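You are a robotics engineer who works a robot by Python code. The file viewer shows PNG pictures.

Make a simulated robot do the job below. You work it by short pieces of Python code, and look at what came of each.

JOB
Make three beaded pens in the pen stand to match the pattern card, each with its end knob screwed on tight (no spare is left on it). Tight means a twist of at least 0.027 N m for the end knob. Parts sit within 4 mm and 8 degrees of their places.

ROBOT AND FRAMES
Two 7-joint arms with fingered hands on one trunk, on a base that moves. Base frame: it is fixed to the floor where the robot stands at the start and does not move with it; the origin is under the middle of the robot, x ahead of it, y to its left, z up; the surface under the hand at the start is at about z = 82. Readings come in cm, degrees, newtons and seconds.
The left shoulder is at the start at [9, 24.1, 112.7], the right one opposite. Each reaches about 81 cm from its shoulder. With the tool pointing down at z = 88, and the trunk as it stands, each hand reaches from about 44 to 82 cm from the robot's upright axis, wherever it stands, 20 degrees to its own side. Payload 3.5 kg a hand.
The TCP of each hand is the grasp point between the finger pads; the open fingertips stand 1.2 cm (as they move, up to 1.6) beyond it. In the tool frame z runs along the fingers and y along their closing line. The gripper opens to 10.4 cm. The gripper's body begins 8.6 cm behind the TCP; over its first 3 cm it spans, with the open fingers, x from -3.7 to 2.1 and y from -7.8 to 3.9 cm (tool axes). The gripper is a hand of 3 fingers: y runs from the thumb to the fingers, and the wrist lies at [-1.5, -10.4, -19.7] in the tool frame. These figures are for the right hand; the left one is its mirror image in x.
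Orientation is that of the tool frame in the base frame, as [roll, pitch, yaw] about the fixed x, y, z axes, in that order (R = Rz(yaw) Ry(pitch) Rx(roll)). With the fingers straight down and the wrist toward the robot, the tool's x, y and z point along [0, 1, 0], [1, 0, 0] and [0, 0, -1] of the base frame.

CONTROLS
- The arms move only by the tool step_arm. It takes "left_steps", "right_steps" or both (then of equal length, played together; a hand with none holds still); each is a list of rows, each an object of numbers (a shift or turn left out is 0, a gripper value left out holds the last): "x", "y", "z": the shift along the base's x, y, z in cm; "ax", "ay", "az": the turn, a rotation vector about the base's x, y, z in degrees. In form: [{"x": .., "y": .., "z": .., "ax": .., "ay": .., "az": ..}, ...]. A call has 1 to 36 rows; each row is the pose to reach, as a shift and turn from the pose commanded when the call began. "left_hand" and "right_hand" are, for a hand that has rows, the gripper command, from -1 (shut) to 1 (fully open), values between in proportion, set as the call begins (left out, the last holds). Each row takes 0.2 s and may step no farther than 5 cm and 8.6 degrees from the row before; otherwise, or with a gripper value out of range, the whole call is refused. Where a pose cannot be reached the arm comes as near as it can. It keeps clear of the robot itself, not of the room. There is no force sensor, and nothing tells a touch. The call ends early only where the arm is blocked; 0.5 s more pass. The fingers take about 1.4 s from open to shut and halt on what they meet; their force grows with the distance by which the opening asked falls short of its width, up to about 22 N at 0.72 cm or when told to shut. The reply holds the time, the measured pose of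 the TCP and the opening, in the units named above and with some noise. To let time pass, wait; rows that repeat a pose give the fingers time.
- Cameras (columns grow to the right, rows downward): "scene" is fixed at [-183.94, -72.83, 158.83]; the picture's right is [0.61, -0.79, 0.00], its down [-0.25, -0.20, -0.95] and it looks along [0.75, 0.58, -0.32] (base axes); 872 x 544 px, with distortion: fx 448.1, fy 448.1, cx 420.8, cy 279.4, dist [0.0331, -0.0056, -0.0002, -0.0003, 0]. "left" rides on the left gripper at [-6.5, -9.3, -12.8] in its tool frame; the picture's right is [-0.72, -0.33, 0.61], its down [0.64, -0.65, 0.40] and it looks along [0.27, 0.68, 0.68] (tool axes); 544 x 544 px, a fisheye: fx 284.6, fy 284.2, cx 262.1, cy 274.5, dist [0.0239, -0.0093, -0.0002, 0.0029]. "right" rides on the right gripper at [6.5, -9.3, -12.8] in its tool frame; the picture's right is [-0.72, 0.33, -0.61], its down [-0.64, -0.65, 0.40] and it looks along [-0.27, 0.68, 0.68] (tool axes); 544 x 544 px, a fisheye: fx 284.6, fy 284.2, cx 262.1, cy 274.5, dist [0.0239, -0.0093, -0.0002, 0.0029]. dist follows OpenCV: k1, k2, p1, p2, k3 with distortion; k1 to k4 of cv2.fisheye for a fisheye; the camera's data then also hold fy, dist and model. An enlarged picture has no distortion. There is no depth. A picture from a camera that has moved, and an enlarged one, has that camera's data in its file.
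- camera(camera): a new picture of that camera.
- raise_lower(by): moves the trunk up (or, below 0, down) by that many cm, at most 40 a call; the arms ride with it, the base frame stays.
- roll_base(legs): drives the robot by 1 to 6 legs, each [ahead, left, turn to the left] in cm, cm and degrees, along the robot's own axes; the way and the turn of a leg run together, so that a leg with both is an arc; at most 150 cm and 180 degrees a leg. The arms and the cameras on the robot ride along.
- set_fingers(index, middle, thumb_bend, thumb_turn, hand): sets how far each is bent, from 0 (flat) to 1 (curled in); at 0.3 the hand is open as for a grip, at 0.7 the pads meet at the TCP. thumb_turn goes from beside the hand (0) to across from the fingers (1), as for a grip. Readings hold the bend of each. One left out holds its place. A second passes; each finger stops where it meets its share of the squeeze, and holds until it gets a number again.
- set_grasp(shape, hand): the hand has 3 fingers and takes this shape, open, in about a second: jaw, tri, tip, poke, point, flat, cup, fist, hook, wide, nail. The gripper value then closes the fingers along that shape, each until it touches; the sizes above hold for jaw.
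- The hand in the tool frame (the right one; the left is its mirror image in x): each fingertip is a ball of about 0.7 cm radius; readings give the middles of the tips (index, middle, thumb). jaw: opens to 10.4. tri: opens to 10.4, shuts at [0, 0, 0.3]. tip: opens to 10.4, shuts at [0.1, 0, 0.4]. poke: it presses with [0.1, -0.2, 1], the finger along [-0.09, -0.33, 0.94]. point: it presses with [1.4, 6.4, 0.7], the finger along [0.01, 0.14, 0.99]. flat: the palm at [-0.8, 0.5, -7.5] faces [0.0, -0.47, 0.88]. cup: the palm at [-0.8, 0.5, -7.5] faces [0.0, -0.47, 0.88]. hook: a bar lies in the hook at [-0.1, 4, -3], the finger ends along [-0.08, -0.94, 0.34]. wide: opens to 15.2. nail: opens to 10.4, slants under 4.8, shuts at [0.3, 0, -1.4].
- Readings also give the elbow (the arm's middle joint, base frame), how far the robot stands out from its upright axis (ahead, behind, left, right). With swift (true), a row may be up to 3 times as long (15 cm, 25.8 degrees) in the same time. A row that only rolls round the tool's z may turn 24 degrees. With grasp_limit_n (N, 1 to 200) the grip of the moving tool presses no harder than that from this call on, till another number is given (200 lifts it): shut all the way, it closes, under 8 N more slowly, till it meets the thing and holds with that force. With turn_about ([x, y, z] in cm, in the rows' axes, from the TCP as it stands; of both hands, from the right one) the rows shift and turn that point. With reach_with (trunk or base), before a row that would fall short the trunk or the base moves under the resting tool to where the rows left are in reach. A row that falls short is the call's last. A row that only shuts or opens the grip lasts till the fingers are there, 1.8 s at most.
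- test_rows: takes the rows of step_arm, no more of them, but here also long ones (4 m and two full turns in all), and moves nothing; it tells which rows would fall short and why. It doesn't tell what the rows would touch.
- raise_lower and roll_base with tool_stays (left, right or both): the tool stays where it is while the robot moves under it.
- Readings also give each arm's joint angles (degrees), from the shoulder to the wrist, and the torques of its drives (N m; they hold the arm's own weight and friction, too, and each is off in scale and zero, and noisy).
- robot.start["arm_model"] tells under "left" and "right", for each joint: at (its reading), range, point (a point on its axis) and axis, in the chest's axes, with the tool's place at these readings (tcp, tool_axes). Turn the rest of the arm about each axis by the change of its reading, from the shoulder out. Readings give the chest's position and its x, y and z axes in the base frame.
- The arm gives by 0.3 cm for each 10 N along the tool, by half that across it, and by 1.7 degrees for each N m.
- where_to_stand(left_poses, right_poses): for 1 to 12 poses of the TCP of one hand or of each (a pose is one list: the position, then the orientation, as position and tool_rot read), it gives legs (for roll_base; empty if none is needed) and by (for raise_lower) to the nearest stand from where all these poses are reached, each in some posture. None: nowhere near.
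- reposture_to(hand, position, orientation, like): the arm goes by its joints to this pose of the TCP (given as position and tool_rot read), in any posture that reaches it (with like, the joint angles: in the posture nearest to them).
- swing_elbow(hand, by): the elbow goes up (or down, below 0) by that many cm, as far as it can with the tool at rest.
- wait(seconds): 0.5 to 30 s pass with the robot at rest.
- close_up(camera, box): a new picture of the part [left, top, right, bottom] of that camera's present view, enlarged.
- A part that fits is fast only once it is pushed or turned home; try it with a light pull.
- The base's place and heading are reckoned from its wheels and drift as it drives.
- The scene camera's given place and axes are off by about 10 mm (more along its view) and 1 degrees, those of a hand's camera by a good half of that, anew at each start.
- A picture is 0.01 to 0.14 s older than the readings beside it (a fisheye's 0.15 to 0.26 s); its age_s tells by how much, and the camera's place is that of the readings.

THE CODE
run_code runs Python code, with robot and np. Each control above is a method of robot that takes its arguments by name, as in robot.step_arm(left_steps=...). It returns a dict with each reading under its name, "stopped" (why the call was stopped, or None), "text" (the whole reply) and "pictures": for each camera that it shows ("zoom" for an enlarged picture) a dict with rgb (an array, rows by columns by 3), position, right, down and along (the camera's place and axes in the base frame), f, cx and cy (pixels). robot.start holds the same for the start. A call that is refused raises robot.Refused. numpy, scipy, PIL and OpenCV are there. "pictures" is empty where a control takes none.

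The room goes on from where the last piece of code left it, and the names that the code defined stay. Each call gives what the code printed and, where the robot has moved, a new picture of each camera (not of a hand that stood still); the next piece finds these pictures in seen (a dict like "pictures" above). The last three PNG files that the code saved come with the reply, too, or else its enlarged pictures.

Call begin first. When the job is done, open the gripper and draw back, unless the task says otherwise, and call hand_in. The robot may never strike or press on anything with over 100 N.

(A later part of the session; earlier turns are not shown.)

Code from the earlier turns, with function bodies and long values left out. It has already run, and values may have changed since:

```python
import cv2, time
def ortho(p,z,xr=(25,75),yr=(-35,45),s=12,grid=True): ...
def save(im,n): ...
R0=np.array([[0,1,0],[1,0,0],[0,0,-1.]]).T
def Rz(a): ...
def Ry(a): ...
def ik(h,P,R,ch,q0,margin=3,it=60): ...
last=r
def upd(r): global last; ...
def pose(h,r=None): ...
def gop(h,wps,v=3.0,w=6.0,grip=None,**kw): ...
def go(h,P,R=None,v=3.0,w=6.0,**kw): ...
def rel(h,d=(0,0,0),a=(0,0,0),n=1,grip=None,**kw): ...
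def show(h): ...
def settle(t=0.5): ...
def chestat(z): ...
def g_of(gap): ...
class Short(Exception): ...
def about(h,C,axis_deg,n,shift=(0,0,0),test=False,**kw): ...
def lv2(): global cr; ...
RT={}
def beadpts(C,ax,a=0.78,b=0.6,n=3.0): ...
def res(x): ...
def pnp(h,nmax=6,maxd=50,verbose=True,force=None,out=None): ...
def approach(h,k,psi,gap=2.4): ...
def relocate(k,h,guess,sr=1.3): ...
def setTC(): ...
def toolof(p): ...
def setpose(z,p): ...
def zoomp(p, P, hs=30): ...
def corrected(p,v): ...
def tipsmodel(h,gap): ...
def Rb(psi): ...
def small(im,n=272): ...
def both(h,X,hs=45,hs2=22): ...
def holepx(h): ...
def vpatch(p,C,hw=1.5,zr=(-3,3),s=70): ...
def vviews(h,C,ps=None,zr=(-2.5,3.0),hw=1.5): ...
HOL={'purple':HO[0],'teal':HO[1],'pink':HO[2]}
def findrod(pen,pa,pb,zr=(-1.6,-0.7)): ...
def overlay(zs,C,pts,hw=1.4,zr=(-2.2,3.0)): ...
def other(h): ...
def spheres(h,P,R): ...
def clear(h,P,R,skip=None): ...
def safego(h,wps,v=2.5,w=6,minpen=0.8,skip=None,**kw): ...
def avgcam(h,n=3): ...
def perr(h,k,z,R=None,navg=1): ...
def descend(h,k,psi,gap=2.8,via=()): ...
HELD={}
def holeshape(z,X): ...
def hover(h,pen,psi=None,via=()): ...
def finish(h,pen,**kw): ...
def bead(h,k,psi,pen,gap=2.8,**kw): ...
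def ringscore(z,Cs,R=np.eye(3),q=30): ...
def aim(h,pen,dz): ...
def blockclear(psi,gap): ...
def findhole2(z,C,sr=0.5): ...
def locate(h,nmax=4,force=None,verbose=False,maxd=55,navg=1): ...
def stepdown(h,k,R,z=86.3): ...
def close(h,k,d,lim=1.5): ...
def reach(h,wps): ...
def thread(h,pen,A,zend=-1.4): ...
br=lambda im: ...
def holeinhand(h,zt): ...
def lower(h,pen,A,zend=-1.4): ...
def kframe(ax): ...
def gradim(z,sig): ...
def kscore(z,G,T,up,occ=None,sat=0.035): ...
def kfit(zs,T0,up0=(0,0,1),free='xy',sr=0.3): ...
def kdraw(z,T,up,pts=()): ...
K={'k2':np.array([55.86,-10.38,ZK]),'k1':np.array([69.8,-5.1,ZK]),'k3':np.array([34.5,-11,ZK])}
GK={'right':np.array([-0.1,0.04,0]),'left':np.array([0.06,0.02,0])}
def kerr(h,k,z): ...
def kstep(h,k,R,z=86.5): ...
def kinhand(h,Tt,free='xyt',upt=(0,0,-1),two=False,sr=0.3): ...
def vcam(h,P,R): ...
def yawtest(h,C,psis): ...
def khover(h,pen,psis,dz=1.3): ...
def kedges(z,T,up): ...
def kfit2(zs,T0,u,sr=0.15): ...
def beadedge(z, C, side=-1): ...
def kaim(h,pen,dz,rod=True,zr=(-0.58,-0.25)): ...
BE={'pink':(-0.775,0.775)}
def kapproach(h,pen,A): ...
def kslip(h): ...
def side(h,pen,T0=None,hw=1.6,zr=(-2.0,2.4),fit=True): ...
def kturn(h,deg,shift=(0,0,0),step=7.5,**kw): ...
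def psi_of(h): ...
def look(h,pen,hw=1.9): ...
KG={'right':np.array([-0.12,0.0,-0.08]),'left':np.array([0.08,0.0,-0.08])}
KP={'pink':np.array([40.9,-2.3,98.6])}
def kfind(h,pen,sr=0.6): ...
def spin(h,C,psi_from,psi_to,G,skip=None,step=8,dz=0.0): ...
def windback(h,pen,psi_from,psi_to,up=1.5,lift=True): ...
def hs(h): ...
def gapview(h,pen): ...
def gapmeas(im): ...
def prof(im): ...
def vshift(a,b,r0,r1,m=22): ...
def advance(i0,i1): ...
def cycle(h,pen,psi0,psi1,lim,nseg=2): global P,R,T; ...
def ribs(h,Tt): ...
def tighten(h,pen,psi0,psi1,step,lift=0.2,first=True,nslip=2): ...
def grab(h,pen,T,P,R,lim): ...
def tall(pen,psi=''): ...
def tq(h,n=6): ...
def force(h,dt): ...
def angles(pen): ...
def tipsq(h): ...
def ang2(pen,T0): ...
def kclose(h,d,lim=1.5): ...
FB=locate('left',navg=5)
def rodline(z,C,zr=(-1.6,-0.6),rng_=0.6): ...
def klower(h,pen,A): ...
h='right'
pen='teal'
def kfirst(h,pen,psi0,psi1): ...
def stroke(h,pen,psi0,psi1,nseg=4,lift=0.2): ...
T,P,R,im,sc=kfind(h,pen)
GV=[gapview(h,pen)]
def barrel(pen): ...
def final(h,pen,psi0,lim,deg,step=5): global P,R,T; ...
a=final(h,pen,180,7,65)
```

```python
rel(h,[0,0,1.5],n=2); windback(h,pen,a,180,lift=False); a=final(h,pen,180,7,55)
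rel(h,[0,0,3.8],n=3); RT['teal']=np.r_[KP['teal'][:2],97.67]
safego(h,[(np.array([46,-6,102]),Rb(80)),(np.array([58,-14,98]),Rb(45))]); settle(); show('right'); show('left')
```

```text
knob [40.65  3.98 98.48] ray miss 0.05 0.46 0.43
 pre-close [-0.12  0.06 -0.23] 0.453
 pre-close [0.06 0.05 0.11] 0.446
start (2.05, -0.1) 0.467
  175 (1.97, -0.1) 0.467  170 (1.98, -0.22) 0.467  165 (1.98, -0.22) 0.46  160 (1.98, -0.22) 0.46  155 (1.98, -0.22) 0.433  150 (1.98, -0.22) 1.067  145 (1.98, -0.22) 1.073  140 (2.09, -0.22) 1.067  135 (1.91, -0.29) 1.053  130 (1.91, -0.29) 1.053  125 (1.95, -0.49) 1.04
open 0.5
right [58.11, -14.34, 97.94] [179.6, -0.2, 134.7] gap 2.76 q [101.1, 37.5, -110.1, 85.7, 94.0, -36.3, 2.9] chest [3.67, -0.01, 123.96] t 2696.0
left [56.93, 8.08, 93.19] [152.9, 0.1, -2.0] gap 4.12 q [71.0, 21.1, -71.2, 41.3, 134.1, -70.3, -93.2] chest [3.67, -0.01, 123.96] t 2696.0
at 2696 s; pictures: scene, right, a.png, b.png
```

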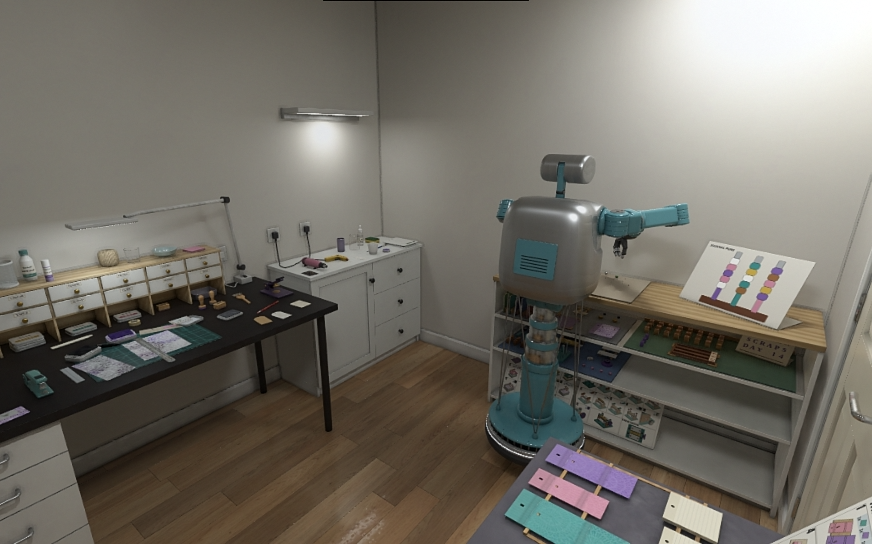

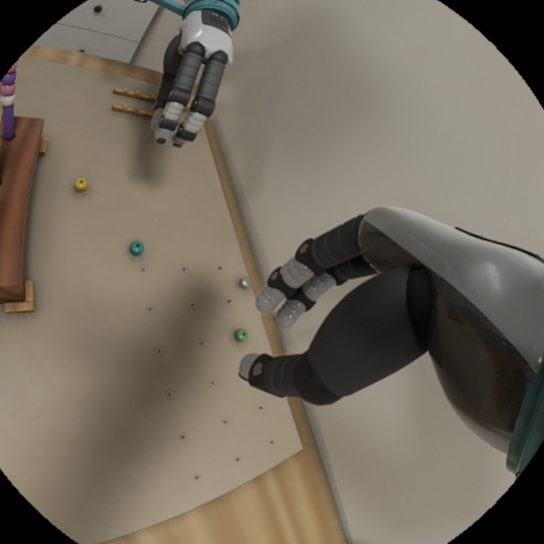

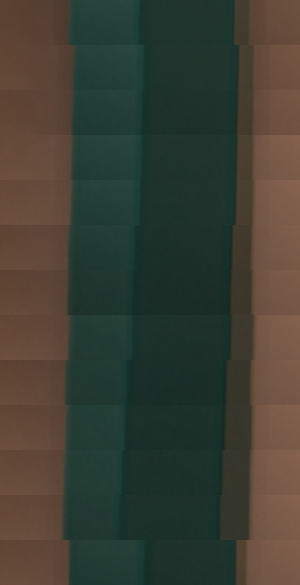

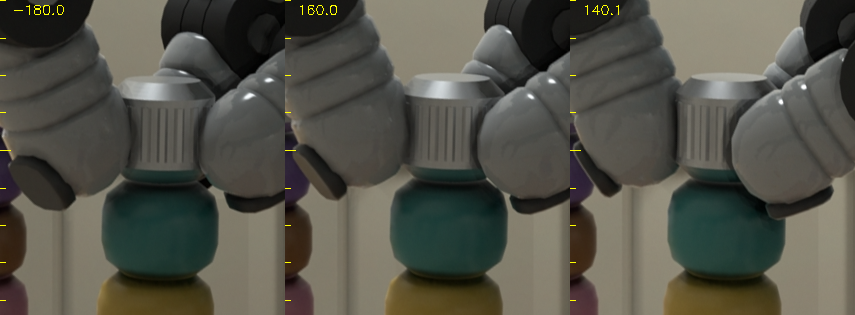

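```python
for by in (-8,-7):
    r=upd(robot.raise_lower(by=by,tool_stays='both')); settle(); print(r['stopped']); show('right'); show('left'); print(last['left_elbow'],last['right_elbow'])
safego(h,[(np.array([66,-8,92]),Rb(60))]); settle()
pa=locate(h,navg=3,verbose=True); z=zoomp(pa,K['k1'],40); T,u,sc=kfit([z],K['k1'],sr=0.6); print(T,sc); K['k1']=T
for psi in (55,60,65,70,75):
    Rk=Rb(psi); Pk=np.r_[T[:2],84.15]; print(psi,clear(h,Pk,Rk),reach(h,[(np.r_[Pk[:2],90],Rk),(Pk,Rk)]))
save(np.hstack([kdraw(z,T,u)['rgb'],cv2.resize(ortho(pa,82.0,(64,77),(-12,2),40),(586,544))]),'a')
```

```text
None
right [58.1, -14.33, 97.95] [179.6, -0.2, 134.7] gap 2.76 q [114.1, 41.5, -108.1, 93.9, 96.3, -44.1, 7.1] chest [5.86, 0.09, 116.34] t 2698.5
left [56.76, 8.01, 93.19] [152.9, 0.1, -2.1] gap 4.12 q [78.7, 31.8, -70.9, 64.4, 132.4, -64.9, -77.8] chest [5.86, 0.09, 116.34] t 2698.5
[33.48, 37.66, 107.38] [31.48, -41.82, 121.3]
None
right [58.01, -14.29, 97.87] [179.7, -0.2, 134.7] gap 2.76 q [126.0, 44.4, -103.4, 98.7, 100.2, -53.2, 9.7] chest [8.69, -0.02, 109.02] t 2700.9
left [56.95, 8.1, 93.1] [152.9, 0.0, -1.9] gap 4.12 q [88.8, 38.4, -70.2, 78.3, 132.1, -63.0, -65.7] chest [8.69, -0.02, 109.02] t 2700.9
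[34.96, 40.76, 103.04] [32.68, -42.95, 116.75]
loc right ['te2', 'ye1'] [-0.   -0.08 -0.08 -0.02 -0.01  0.04] maxres 0.6
[69.7  -5.48 84.  ] 0.587
55 {'pens': 15.7, 'stand': 16.3, 'xmax': 73.8, 'hand': 12.4} every row is in reach
60 {'pens': 16.6, 'stand': 16.8, 'xmax': 73.6, 'hand': 13.2} every row is in reach
65 {'pens': 17.7, 'stand': 17.4, 'xmax': 73.4, 'hand': 13.0} every row is in reach
70 {'pens': 18.8, 'stand': 18.1, 'xmax': 73.3, 'hand': 12.9} every row is in reach
75 {'pens': 20.0, 'stand': 18.8, 'xmax': 73.8, 'hand': 12.7} right hand would fall short: row 2 (row 2: the arm is stretched; short by 3.9 cm and 0.0 degrees; the last pos
at 2703 s; pictures: scene, right, a.png
```

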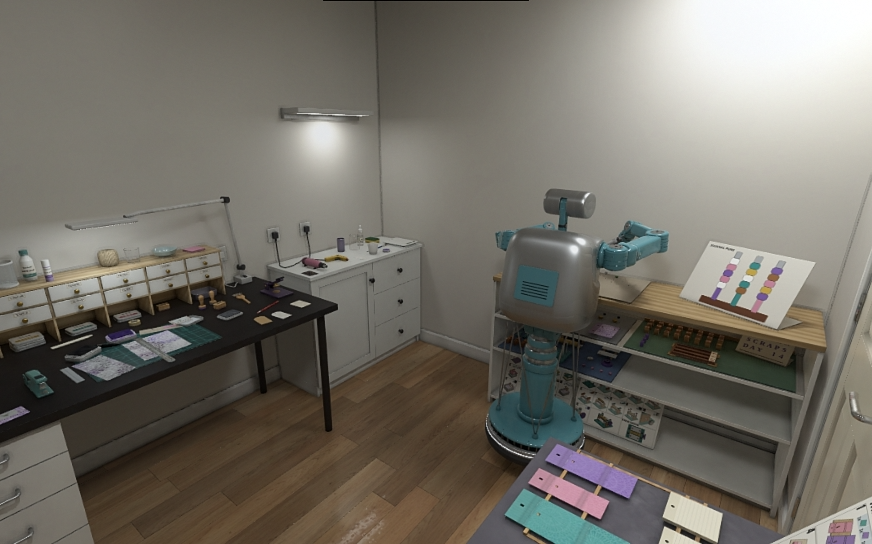

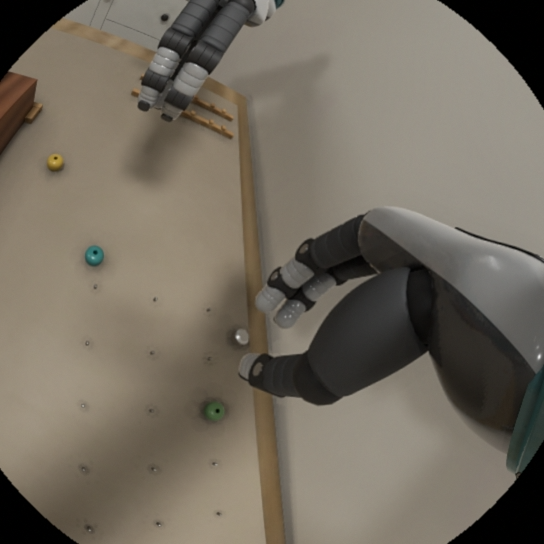

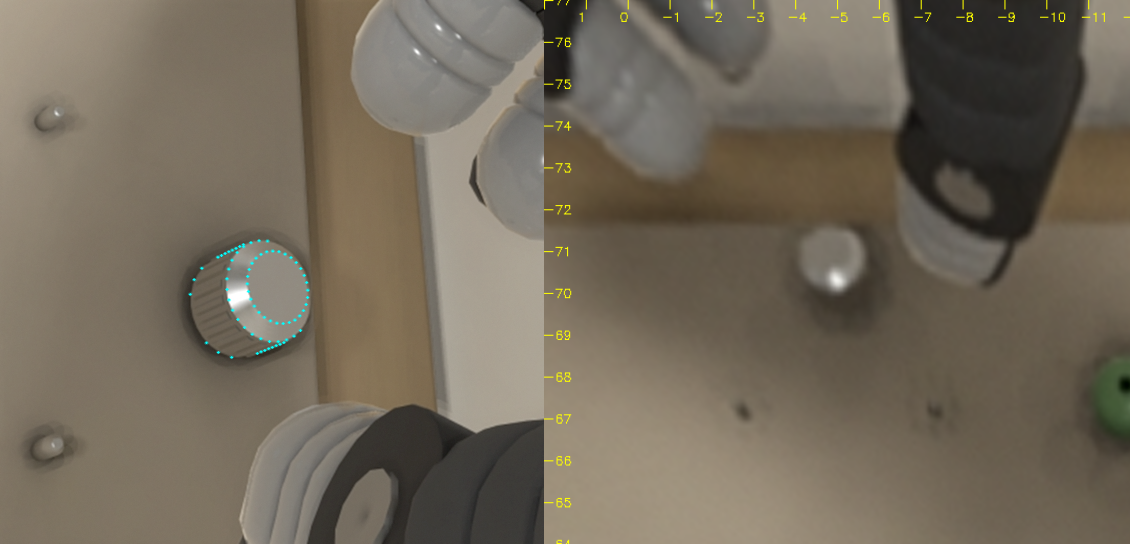

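```python
ZT=84.13; Rk=Rb(63); xy=K['k1'][:2]-(Rk@GK['right'])[:2]
safego('right',[(np.r_[xy[0]-0.4,xy[1],89],Rk,1.2),(np.r_[xy[0]-0.15,xy[1],86.5],Rk,0.6)],grip=g_of(2.6),grasp_limit_n=1.5); settle(); show('right')
d,im=kstep('right','k1',Rk); save(im,'b'); print(last['right_joint torques'])
```

```text
right [69.31, -5.69, 86.37] [180.0, 0.1, 152.9] gap 2.63 q [102.7, 11.9, -94.0, 43.0, 114.9, -55.8, -39.6] chest [8.7, -0.02, 109.01] t 2705.8
  86.5 [0.39 0.19 0.14] [69.77 -5.49 84.  ] 0.481 ['te2'] rot [-0.01  0.16  0.12] 14.1
  85.3 [-0.02  0.02  0.14] [69.71 -5.5  84.  ] 0.517 ['te2'] rot [-0.08  0.03  0.13] 14.76
  84.55 [ 0.02  0.01 -0.07] [69.77 -5.51 84.  ] 0.541 ['te2'] rot [-0.02  0.05  0.11] 14.05
  84.13 [-0.02 -0.01  0.06] [69.71 -5.47 84.  ] 0.574 ['te2'] rot [-0.01  0.11  0.13] 13.6
[13.6, 0.14, 4.31, 0.29, 0.27, 0.16, -0.03]
at 2710 s; pictures: scene, right, b.png
```

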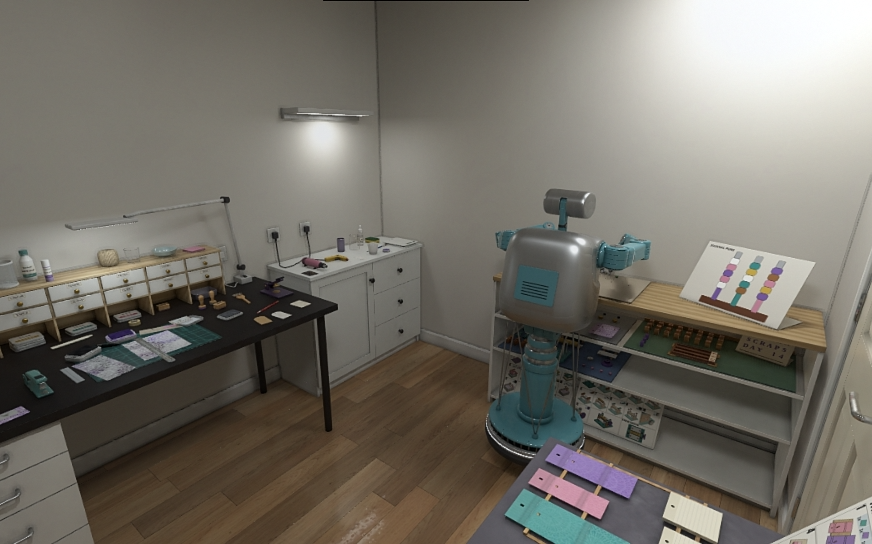

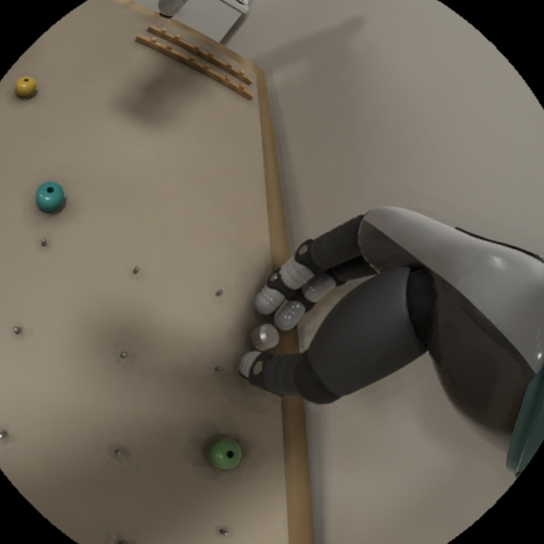

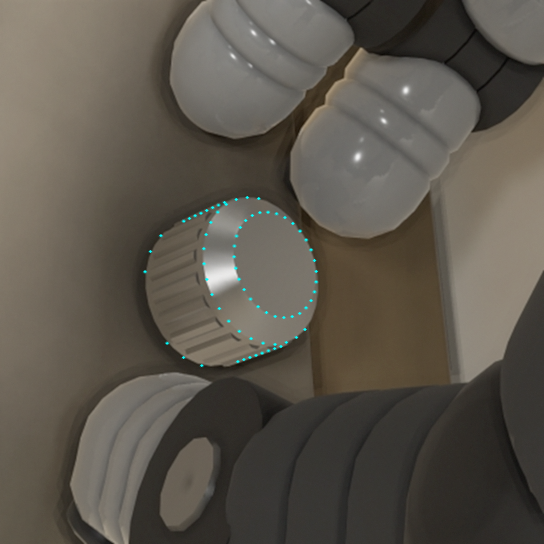

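```python
rel(h,[0,0,0.07]); settle(); d,T,sc,Rc,im,p=kerr(h,'k1',ZT); print(d,last['right_joint torques'][0])
if np.abs(d[:2]).max()>0.1:
    rel(h,d*[0.6,0.6,0]); settle(); d,T,sc,Rc,im,p=kerr(h,'k1',ZT); print(d,last['right_joint torques'][0])
kb=kclose('right',d)
```

```text
[ 0.02 -0.02  0.05] 13.85
closed gap 0.58 13.61
(array([-0.12,  0.06,  0.08]), array([-0.03, -0.01, -1.  ]), np.float64(0.302))
(array([-0.08,  0.16,  0.08]), array([ 0.02, -0.01, -1.  ]), np.float64(0.276)) gap 0.59
at 2716 s; pictures: scene, right, a.png
```

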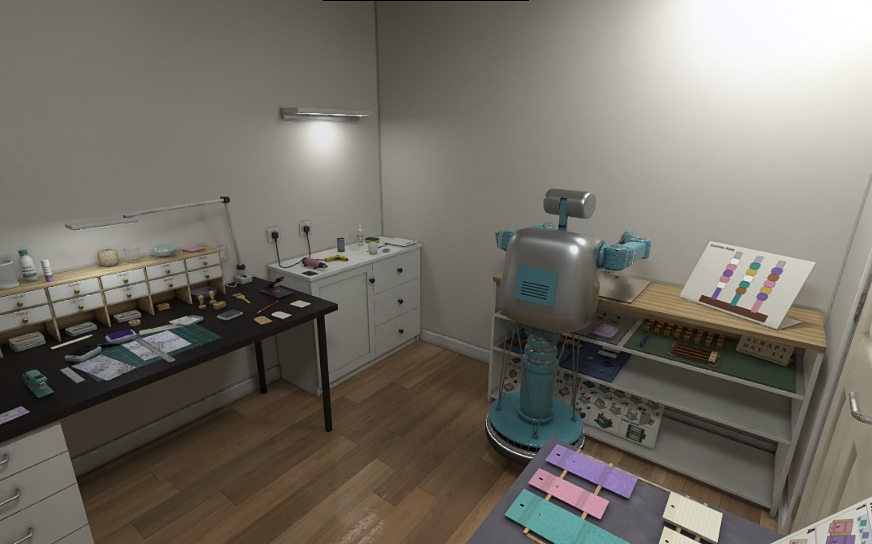

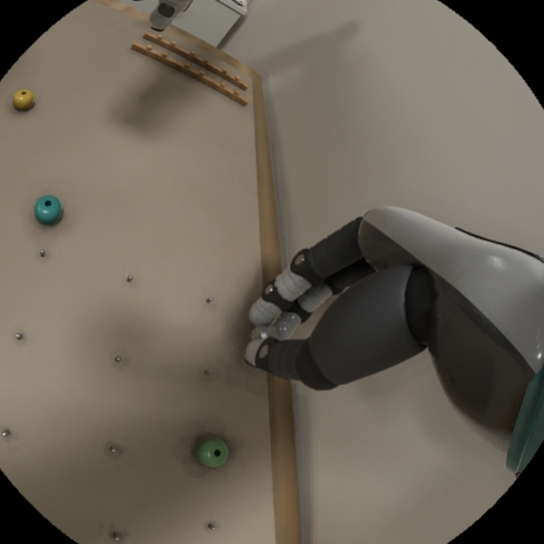

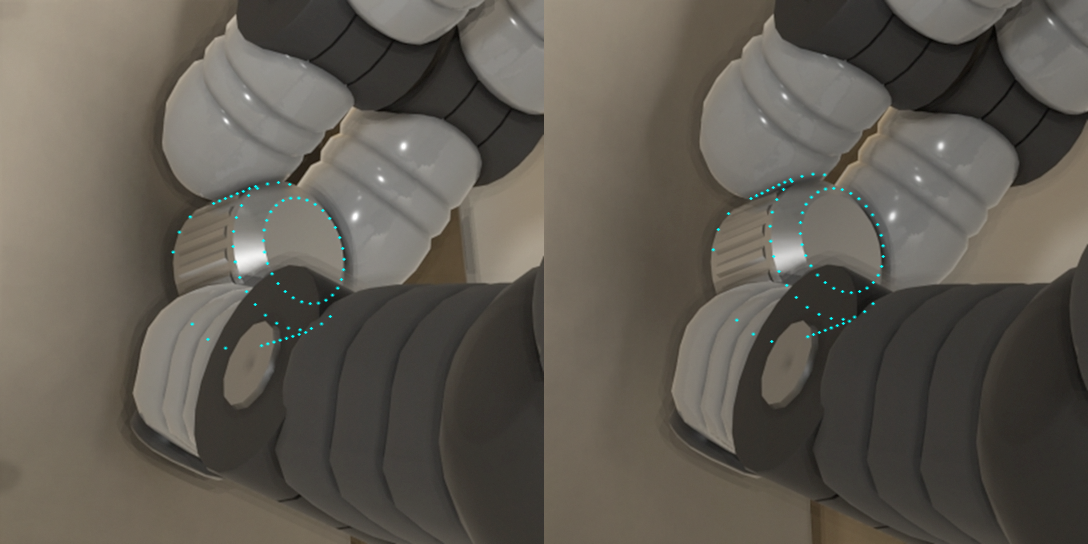

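```python
KT=np.array([-0.1,0.08,0.1]); HELD['right']=('k1',0.1)
P,R=pose('right')
safego('right',[(P+[-0.8,0,3],None,1.0),(np.array([63,-10,94]),Rb(55),2),(np.array([56,-12,102]),Rb(50),2)])
upd(robot.raise_lower(by=10,tool_stays='both')); settle()
safego('left',[(np.array([57,16,93.]),Rz(-92)@Ry(-27)@R0)]); settle(); show('left'); show('right')
C=np.r_[HOL['purple'][:2],98.6]
def yt(psis): return gop('right',[(np.array([46,0,102.]),Rb(50))]+[(C,Rb(p)) for p in psis],v=30,w=20,test=True).split('\n')[0][:330]
print(yt([50,90,130,170,190])); print(yt([50,10,-10,-30,-50]))
q0=last['right_joint angles']
for zc in (112,116,120,124,128):
    print(zc,[(p,round(ik('right',C,Rb(p),chestat(zc),[95,-5,-97,55,125,-100,-115] if p>90 else [92,-9,-94,96,53,-104,115],margin=4)[1],1)) for p in (190,180,170,160,0,-15,-30,-45)])
```

```text
left [57.02, 16.06, 92.95] [152.9, 0.1, -2.0] gap 4.12 q [74.6, 34.1, -67.4, 51.8, 133.9, -76.2, -88.9] chest [5.08, 0.04, 119.02] t 2723.9
right [55.94, -11.97, 101.86] [-179.9, 0.1, 140.1] gap 0.59 q [113.9, 39.7, -107.0, 94.8, 99.4, -45.6, 3.4] chest [5.08, 0.04, 119.02] t 2723.9
right hand would fall short: row 12 (row 12: joint 2 at its end (1 is at the shoulder); short by 0.1 cm and 5.0 degrees; the last pose is in reach with the trunk moved by -5.0 cm; with reach_with the robot looks for a place from which the rows are in reach)
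every row is in reach
112 [(190, np.float64(0.6)), (180, np.float64(0.0)), (170, np.float64(0.0)), (160, np.float64(0.0)), (0, np.float64(0.0)), (-15, np.float64(0.0)), (-30, np.float64(0.0)), (-45, np.float64(0.3))]
116 [(190, np.float64(0.9)), (180, np.float64(0.0)), (170, np.float64(0.0)), (160, np.float64(0.0)), (0, np.float64(0.0)), (-15, np.float64(0.0)), (-30, np.float64(0.0)), (-45, np.float64(0.4))]
120 [(190, np.float64(1.3)), (180, np.float64(0.4)), (170, np.float64(0.0)), (160, np.float64(0.0)), (0, np.float64(0.0)), (-15, np.float64(0.0)), (-30, np.float64(0.0)), (-45, np.float64(0.4))]
124 [(190, np.float64(2.0)), (180, np.float64(1.0)), (170, np.float64(0.1)), (160, np.float64(0.0)), (0, np.float64(0.0)), (-15, np.float64(0.0)), (-30, np.float64(0.0)), (-45, np.float64(0.3))]
128 [(190, np.float64(2.7)), (180, np.float64(1.9)), (170, np.float64(0.9)), (160, np.float64(0.0)), (0, np.float64(0.0)), (-15, np.float64(0.0)), (-30, np.float64(0.0)), (-45, np.float64(0.3))]
at 2724 s; pictures: scene, right, left
```

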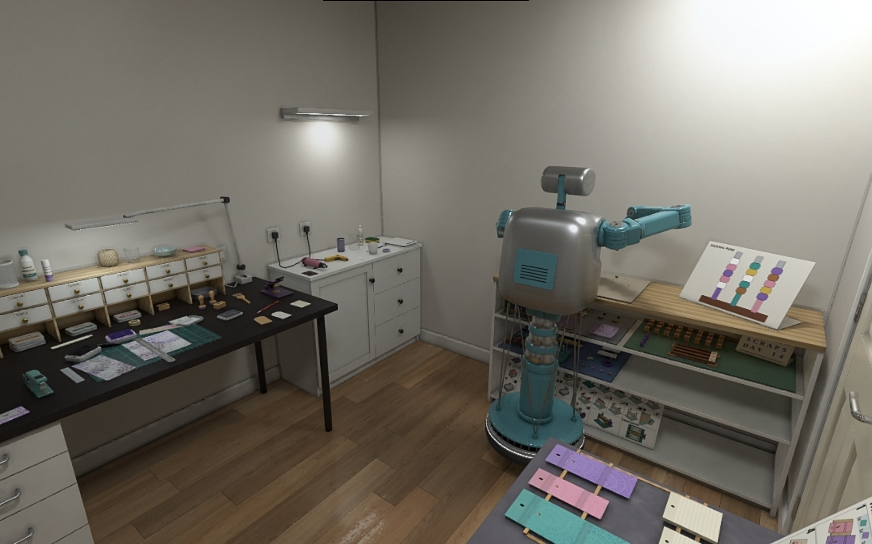

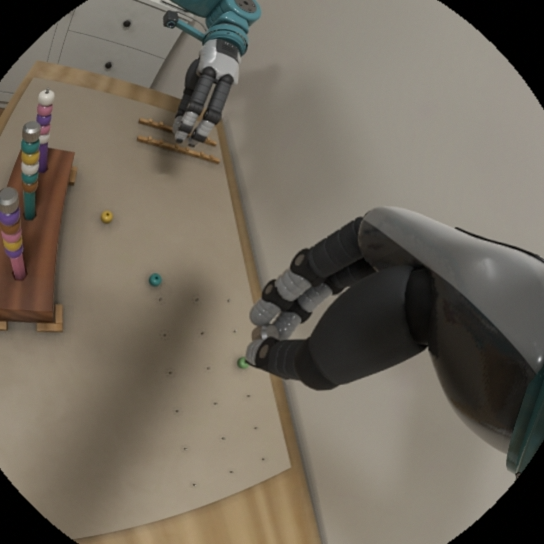

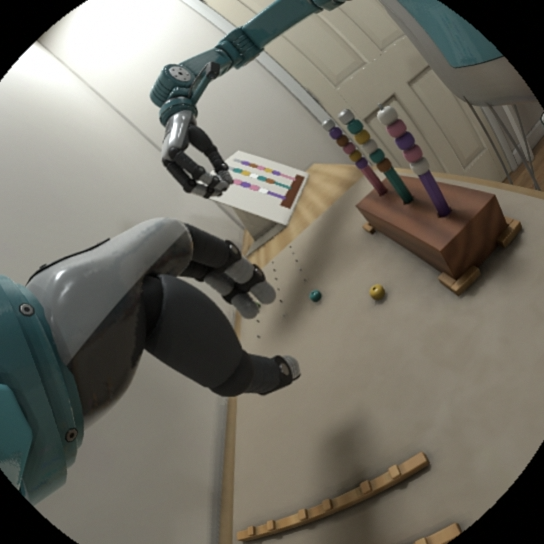

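```python
pen='purple'; h='right'
safego(h,[(np.array([46,0,102.]),Rb(50))])
khover(h,pen,[90,170],dz=1.6); show('right'); FB=locate('left',navg=5,verbose=True)
pb=locate('left',navg=2); pa=locate('right',navg=3,verbose=True); C=np.r_[HOL[pen][:2],97.67]
zs=(zoomp(pa,C+[0,0,0.5],45),zoomp(pb,C+[0,0,0.5],45)); off=[]
for z in zs:
    im,e,ss,_=vpatch(z,C,1.8,(-1.55,-0.95),100); g=cv2.GaussianBlur(im.astype(np.float32),(0,0),1.5); pr=np.sqrt(np.median(np.sqrt((np.gradient(g,axis=1)**2).sum(2)),axis=0))
    c=np.arange(-0.9,0.9,0.01); off.append(c[np.argmax(np.interp(c-0.775,ss,pr)+np.interp(c+0.775,ss,pr))])
es=[vpatch(z,C)[1][:2] for z in zs]; X=C+np.r_[np.linalg.solve(es,off),0]; print(off,X,RT[pen]); RT[pen]=X
A=kaim(h,pen,1.6); save(A['im'],'a')
```

```text
right [40.43, 10.07, 100.79] [-179.8, 0.1, -100.0] gap 0.59 q [97.8, -15.1, -84.9, 47.0, 122.2, -103.6, -102.4] chest [5.08, -0.01, 119.05] t 2730.9
loc left ['ye1', 'te2'] [-0.08  0.02 -0.01  0.01  0.01  0.  ] maxres 0.2
loc right [] [0. 0. 0. 0. 0. 0.] maxres 0
[np.float64(-0.47999999999999965), np.float64(0.5400000000000013)] [40.08 10.29 97.67] [40.37 10.41 97.67]
rod [40.08 10.34 97.67] [4.6, 3.9] | top in hand [-0.17  0.16  0.11] [0.26 0.25] | need [-0.2   0.07 -0.04] 0 2
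at 2731 s; pictures: scene, right, a.png
```

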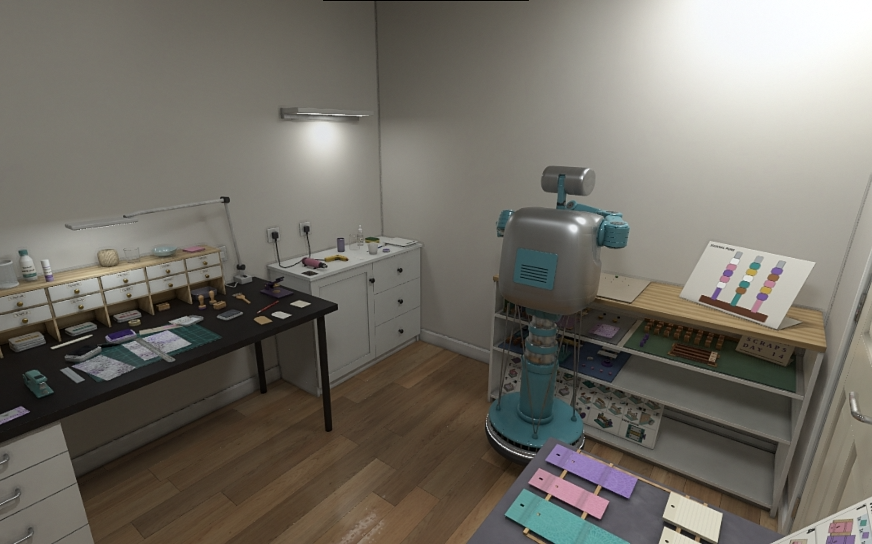

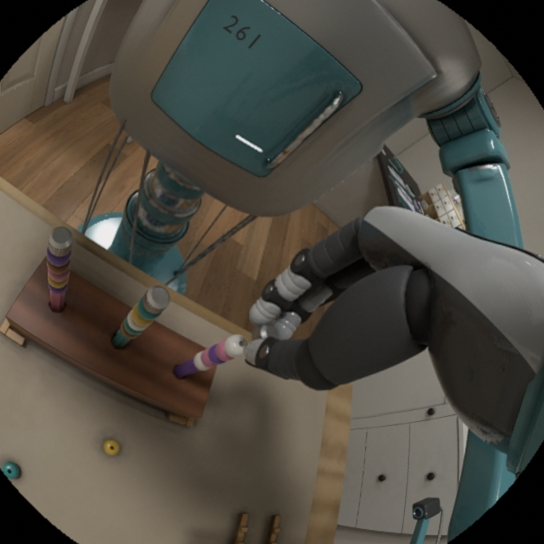

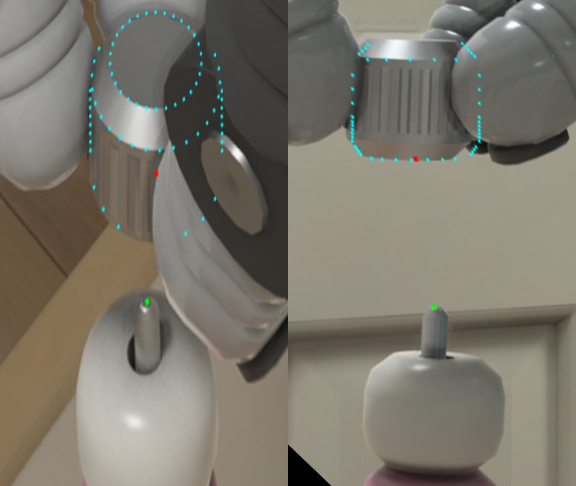

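```python
RT[pen]=A['X']; KT=np.array([-0.14,0.12,0.11])
rel(h,A['d']*0.8+[0,0,-0.2],n=2); settle(); A=kaim(h,pen,1.4); RT[pen]=A['X']; print(BE[pen]); i0=A['im']
A=kapproach(h,pen,A); i1=A['im']; save(np.hstack([i0,i1]),'b')
assert A['dz']<0.3 and np.linalg.norm(A['d'][:2])<=0.07
s0,ims=klower(h,pen,A); save(np.hstack(ims[-5:]),'a')
```

```text
rod [40.11 10.39 97.67] [4.1, 3.7] | top in hand [-0.07  0.12  0.07] [0.27 0.25] | need [-0.1   0.02  0.05] 1 2
(np.float64(-0.785), np.float64(0.785))
rod [40.12 10.4  97.67] [0.01 0.  ] | top in hand [-0.09  0.14  0.12] [0.28 0.26] | need [-0.09  0.01  0.07] 1 2
rod [40.12 10.4  97.67] [0.01 0.  ] | top in hand [-0.09  0.11  0.09] [0.28 0.27] | need [-0.11 -0.    0.05] 1 2
rod [40.12 10.39 97.67] [ 0.01 -0.01] | top in hand [-0.1   0.12  0.09] [0.29 0.25] | need [-0.09 -0.02  0.  ] 1 2
rod [40.11 10.39 97.67] [0. 0.] | top in hand [-0.12  0.16  0.18] [0.27 0.24] | need [ 0.09 -0.   -0.14] 1 2
rod [40.12 10.39 97.67] [ 0.01 -0.01] | top in hand [-0.16  0.16  0.05] [0.28 0.24] | need [ 0.07 -0.02  0.06] 1 2
rod [40.12 10.4  97.67] [0.01 0.  ] | top in hand [-0.11  0.15  0.07] [0.28 0.26] | need [0.07 0.03 0.05] 1 2
rod [40.06 10.26 97.67] [-0.12 -0.01] | top in hand [-0.06  0.08  0.14] [0.28 0.26] | need [ 0.08  0.01 -0.08] 0 2
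rod [40.12 10.41 97.67] [0.02 0.  ] | top in hand [-0.1   0.16  0.07] [0.28 0.23] | need [0.02 0.02 0.05] 1 2
not converged
0 slip [ 0.  0. -0.] tq [11.58, -0.04, 5.14, 0.79]
1 slip [-0.  0. -0.] tq [11.33, 0.44, 5.88, 0.75]
2 slip [ 0.01  0.   -0.  ] tq [11.21, 0.4, 5.61, 0.74]
3 slip [-0.01  0.04 -0.  ] tq [11.08, -0.3, 4.87, 0.8]
4 slip [-0.02  0.06 -0.  ] tq [10.82, 0.62, 4.86, 1.05]
at 2748 s; pictures: scene, right, b.png, a.png
```

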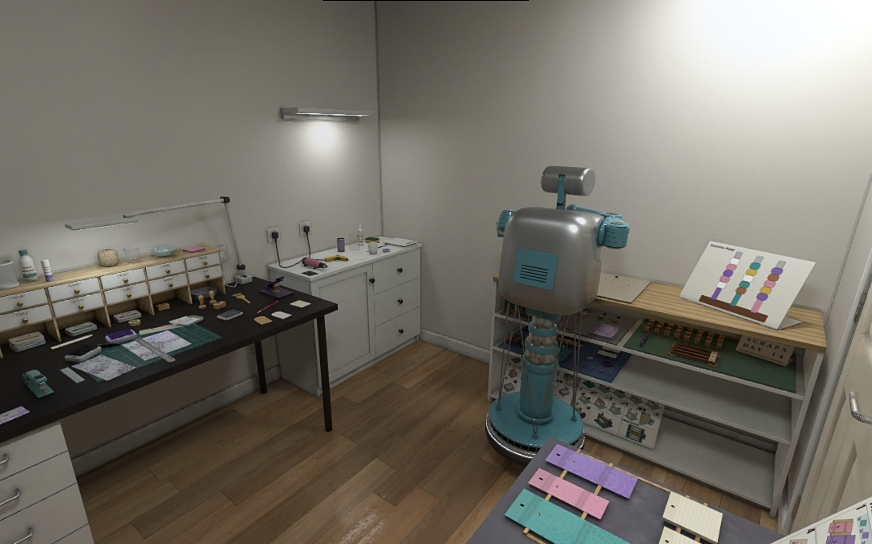

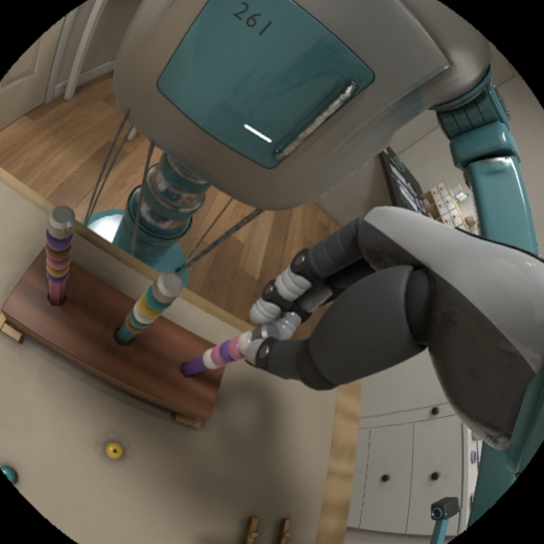

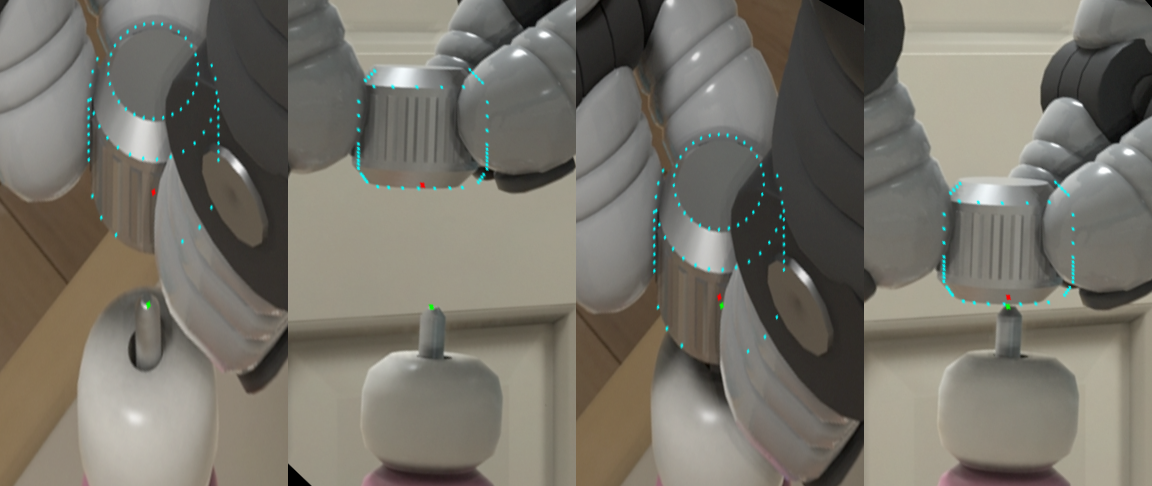

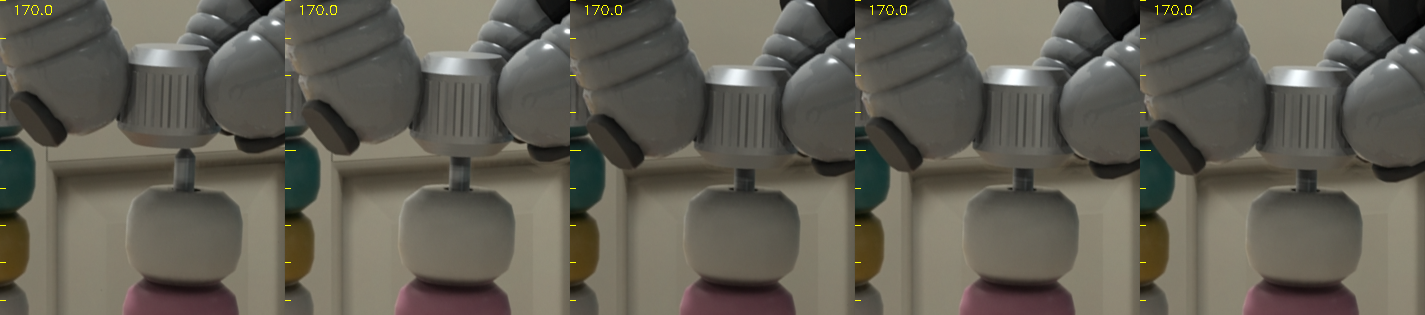

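```python
rel(h,[0,0,0.04]); kfirst(h,pen,170,-30)
```

```text
slip [-0.05  0.11 -0.  ]
136.6 [40.59 10.04 98.59] slip [-0.03  0.09  0.  ] (2.2, -0.04)
103.3 [40.77 10.2  98.57] slip [-0.09  0.05  0.  ] (2.2, -0.04)
69.9 [40.62 10.2  98.63] slip [-0.04  0.11  0.  ] (2.22, -0.04)
36.7 [40.59 10.33 98.57] slip [-0.05  0.13  0.  ] (2.22, -0.04)
3.4 [40.73 10.31 98.43] slip [-0.06  0.15  0.  ] (2.22, -0.04)
-30.0 [40.76 10.22 98.6 ] slip [-0.05  0.14 -0.  ] (2.22, -0.04)
at 2766 s; pictures: scene, right, a.png, b.png
```

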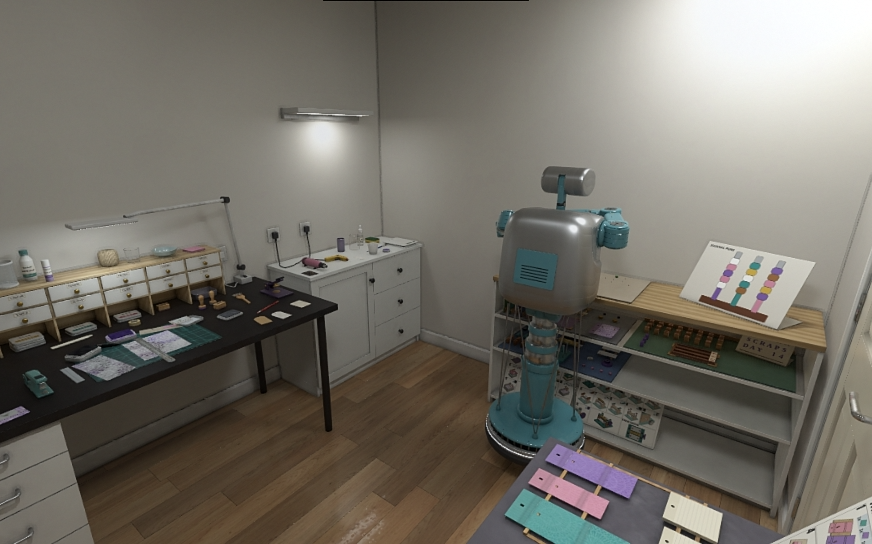

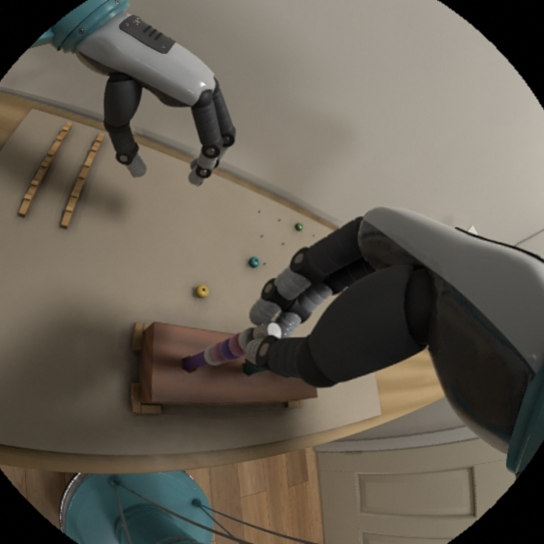

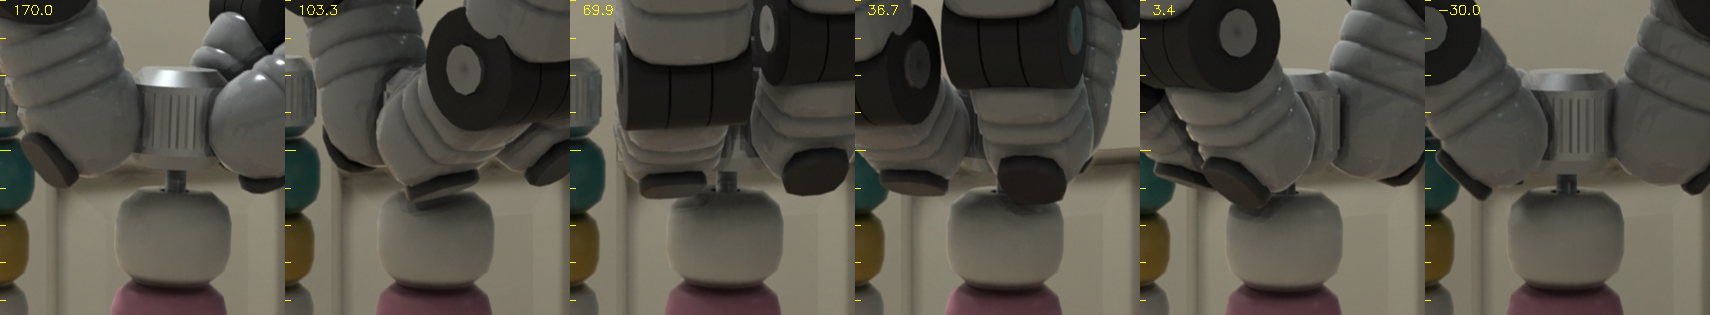

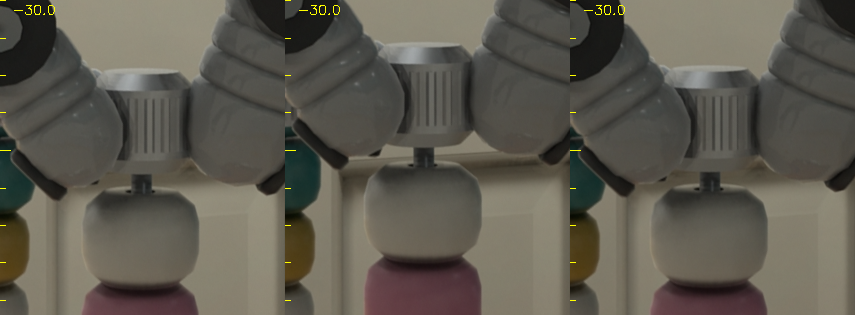

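```python
KG['right']=np.array([-0.07,0.0,-0.1])
rel(h,[0,0,-0.05]); KP[pen]=np.array([40.7,10.3,98.7]); HELD.pop(h,None)
windback(h,pen,-30,170); T,P,R,im,sc=kfind(h,pen); KP[pen]=T; GV=[gapview(h,pen)]; save(im,'c'); assert sc>0.3
for i in range(4): cycle(h,pen,170,-30,3.5,nseg=4)
save(np.hstack(GV[-5:]),'b')
```

```text
knob [40.7  10.25 98.73] ray miss 0.0 0.37 0.38
 pre-close [-0.05 -0.01  0.01] 0.474
grip (2.34, -0.04) (2.34, -0.04) (2.34, -0.04) (2.34, -0.04) (2.34, -0.04) 
knob [40.55 10.19 98.69] ray miss 0.15 0.4 0.4
advance [0.034]
 pre-close [-0.21  0.19  0.02] 0.455
 pre-close [-0.05 -0.    0.06] 0.469
grip (2.12, -0.11) (2.09, -0.04) (2.09, -0.04) (2.09, -0.04) (2.09, -0.04) 
knob [40.59 10.08 98.64] ray miss 0.17 0.39 0.41
advance [0.034, 0.055]
 pre-close [0.03 0.09 0.08] 0.475
grip (2.16, -0.29) (2.09, -0.41) (2.12, -0.36) (2.12, -0.36) (2.12, -0.36) 
knob [40.57 10.33 98.64] ray miss 0.07 0.44 0.4
advance [0.034, 0.055, 0.061]
 pre-close [-0.19 -0.06  0.07] 0.465
 pre-close [-0.09  0.06 -0.09] 0.473
grip (2.08, -0.15) (2.15, -0.13) (2.15, -0.13) (2.15, -0.13) (2.15, -0.13) 
knob [40.76 10.19 98.58] ray miss 0.04 0.42 0.42
advance [0.034, 0.055, 0.061, 0.031]
at 2884 s; pictures: scene, right, c.png, a.png, b.png
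```

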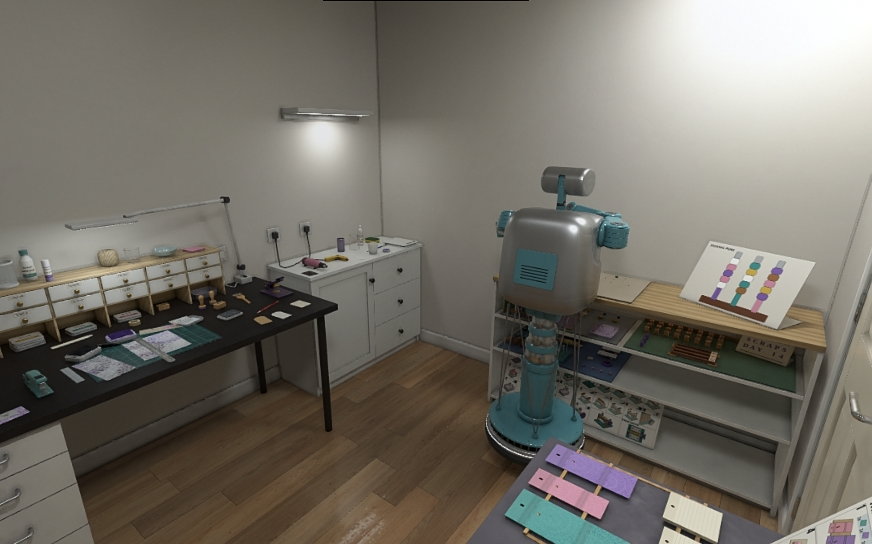

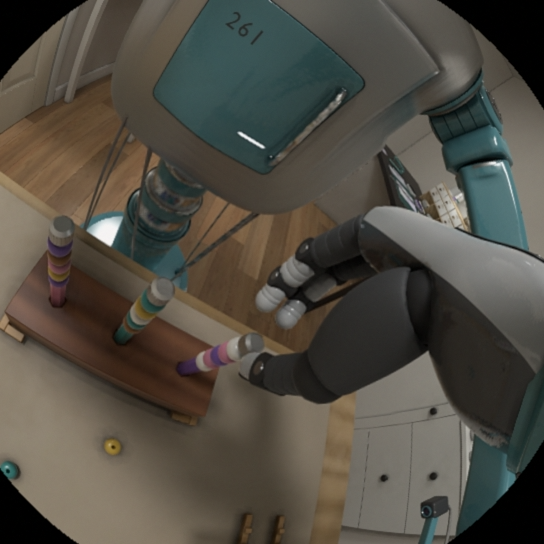

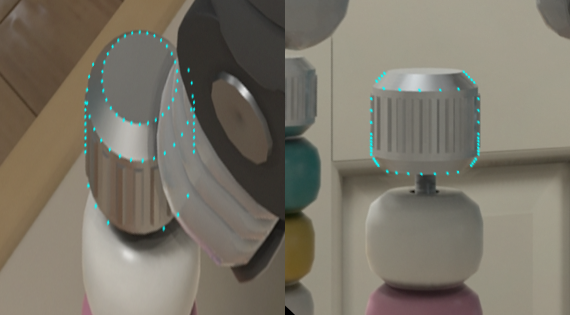

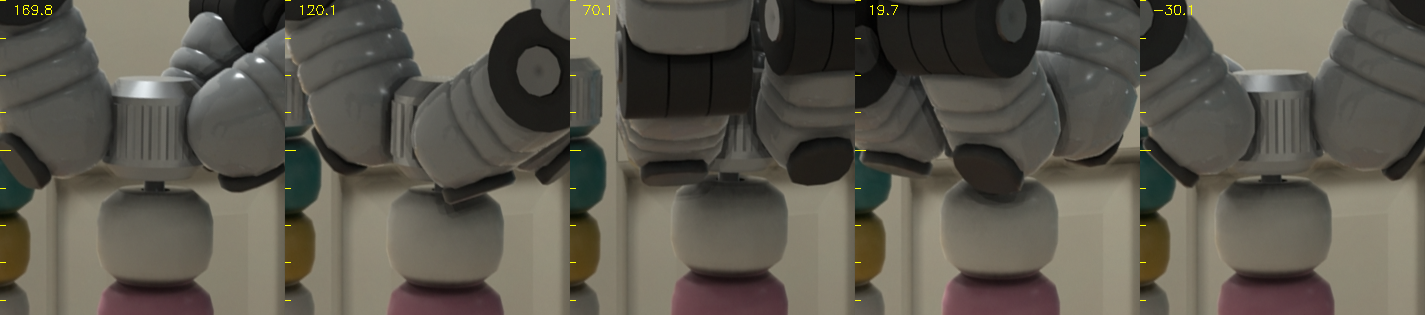

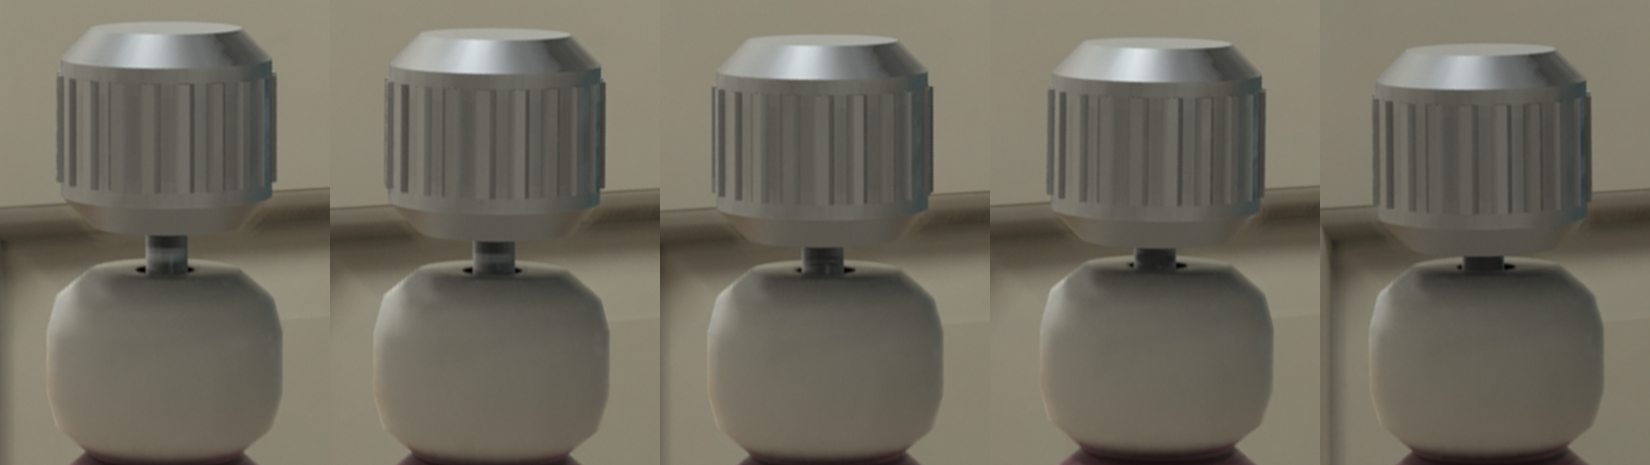

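```python
for i in range(5):
    cycle(h,pen,170,-30,3.5,nseg=5)
    if i>=2 and advance(GV[-2],GV[-1])<0.018: break
save(np.hstack(GV[-5:]),'b')
```

```text
pre-close [ 0.02 -0.02  0.04] 0.452
grip (2.19, -0.14) (2.19, -0.14) (2.19, -0.14) (2.22, -0.14) (2.15, -0.1) (2.15, -0.1) 
knob [40.63 10.24 98.55] ray miss 0.03 0.43 0.41
advance [0.034, 0.055, 0.061, 0.031, 0.037]
 pre-close [-0.05 -0.02  0.02] 0.467
grip (2.16, -0.24) (2.18, -0.24) (2.27, -0.21) (2.27, -0.21) (2.27, -0.21) (2.25, -0.25) 
knob [40.55 10.04 98.51] ray miss 0.0 0.46 0.42
advance [0.034, 0.055, 0.061, 0.031, 0.037, 0.032]
 pre-close [0.1  0.02 0.08] 0.466
 pre-close [-0.04  0.04  0.05] 0.462
grip (2.25, -0.21) (2.27, -0.04) (2.29, -0.04) (2.31, -0.13) (2.2, -0.02) (2.23, 0.01) 
knob [40.69 10.47 98.49] ray miss 0.02 0.38 0.43
advance [0.034, 0.055, 0.061, 0.031, 0.037, 0.032, 0.035]
 pre-close [ 0.04 -0.2   0.06] 0.477
 pre-close [-0.21  0.1  -0.25] 0.478
grip (2.4, 0.12) (2.22, 0.12) (2.2, 0.08) (2.22, -0.09) (2.34, -0.07) (2.21, 0.01) 
knob [40.7  10.48 98.5 ] ray miss 0.11 0.37 0.42
advance [0.034, 0.055, 0.061, 0.031, 0.037, 0.032, 0.035, 0.003]
at 2999 s; pictures: scene, a.png, b.png
```

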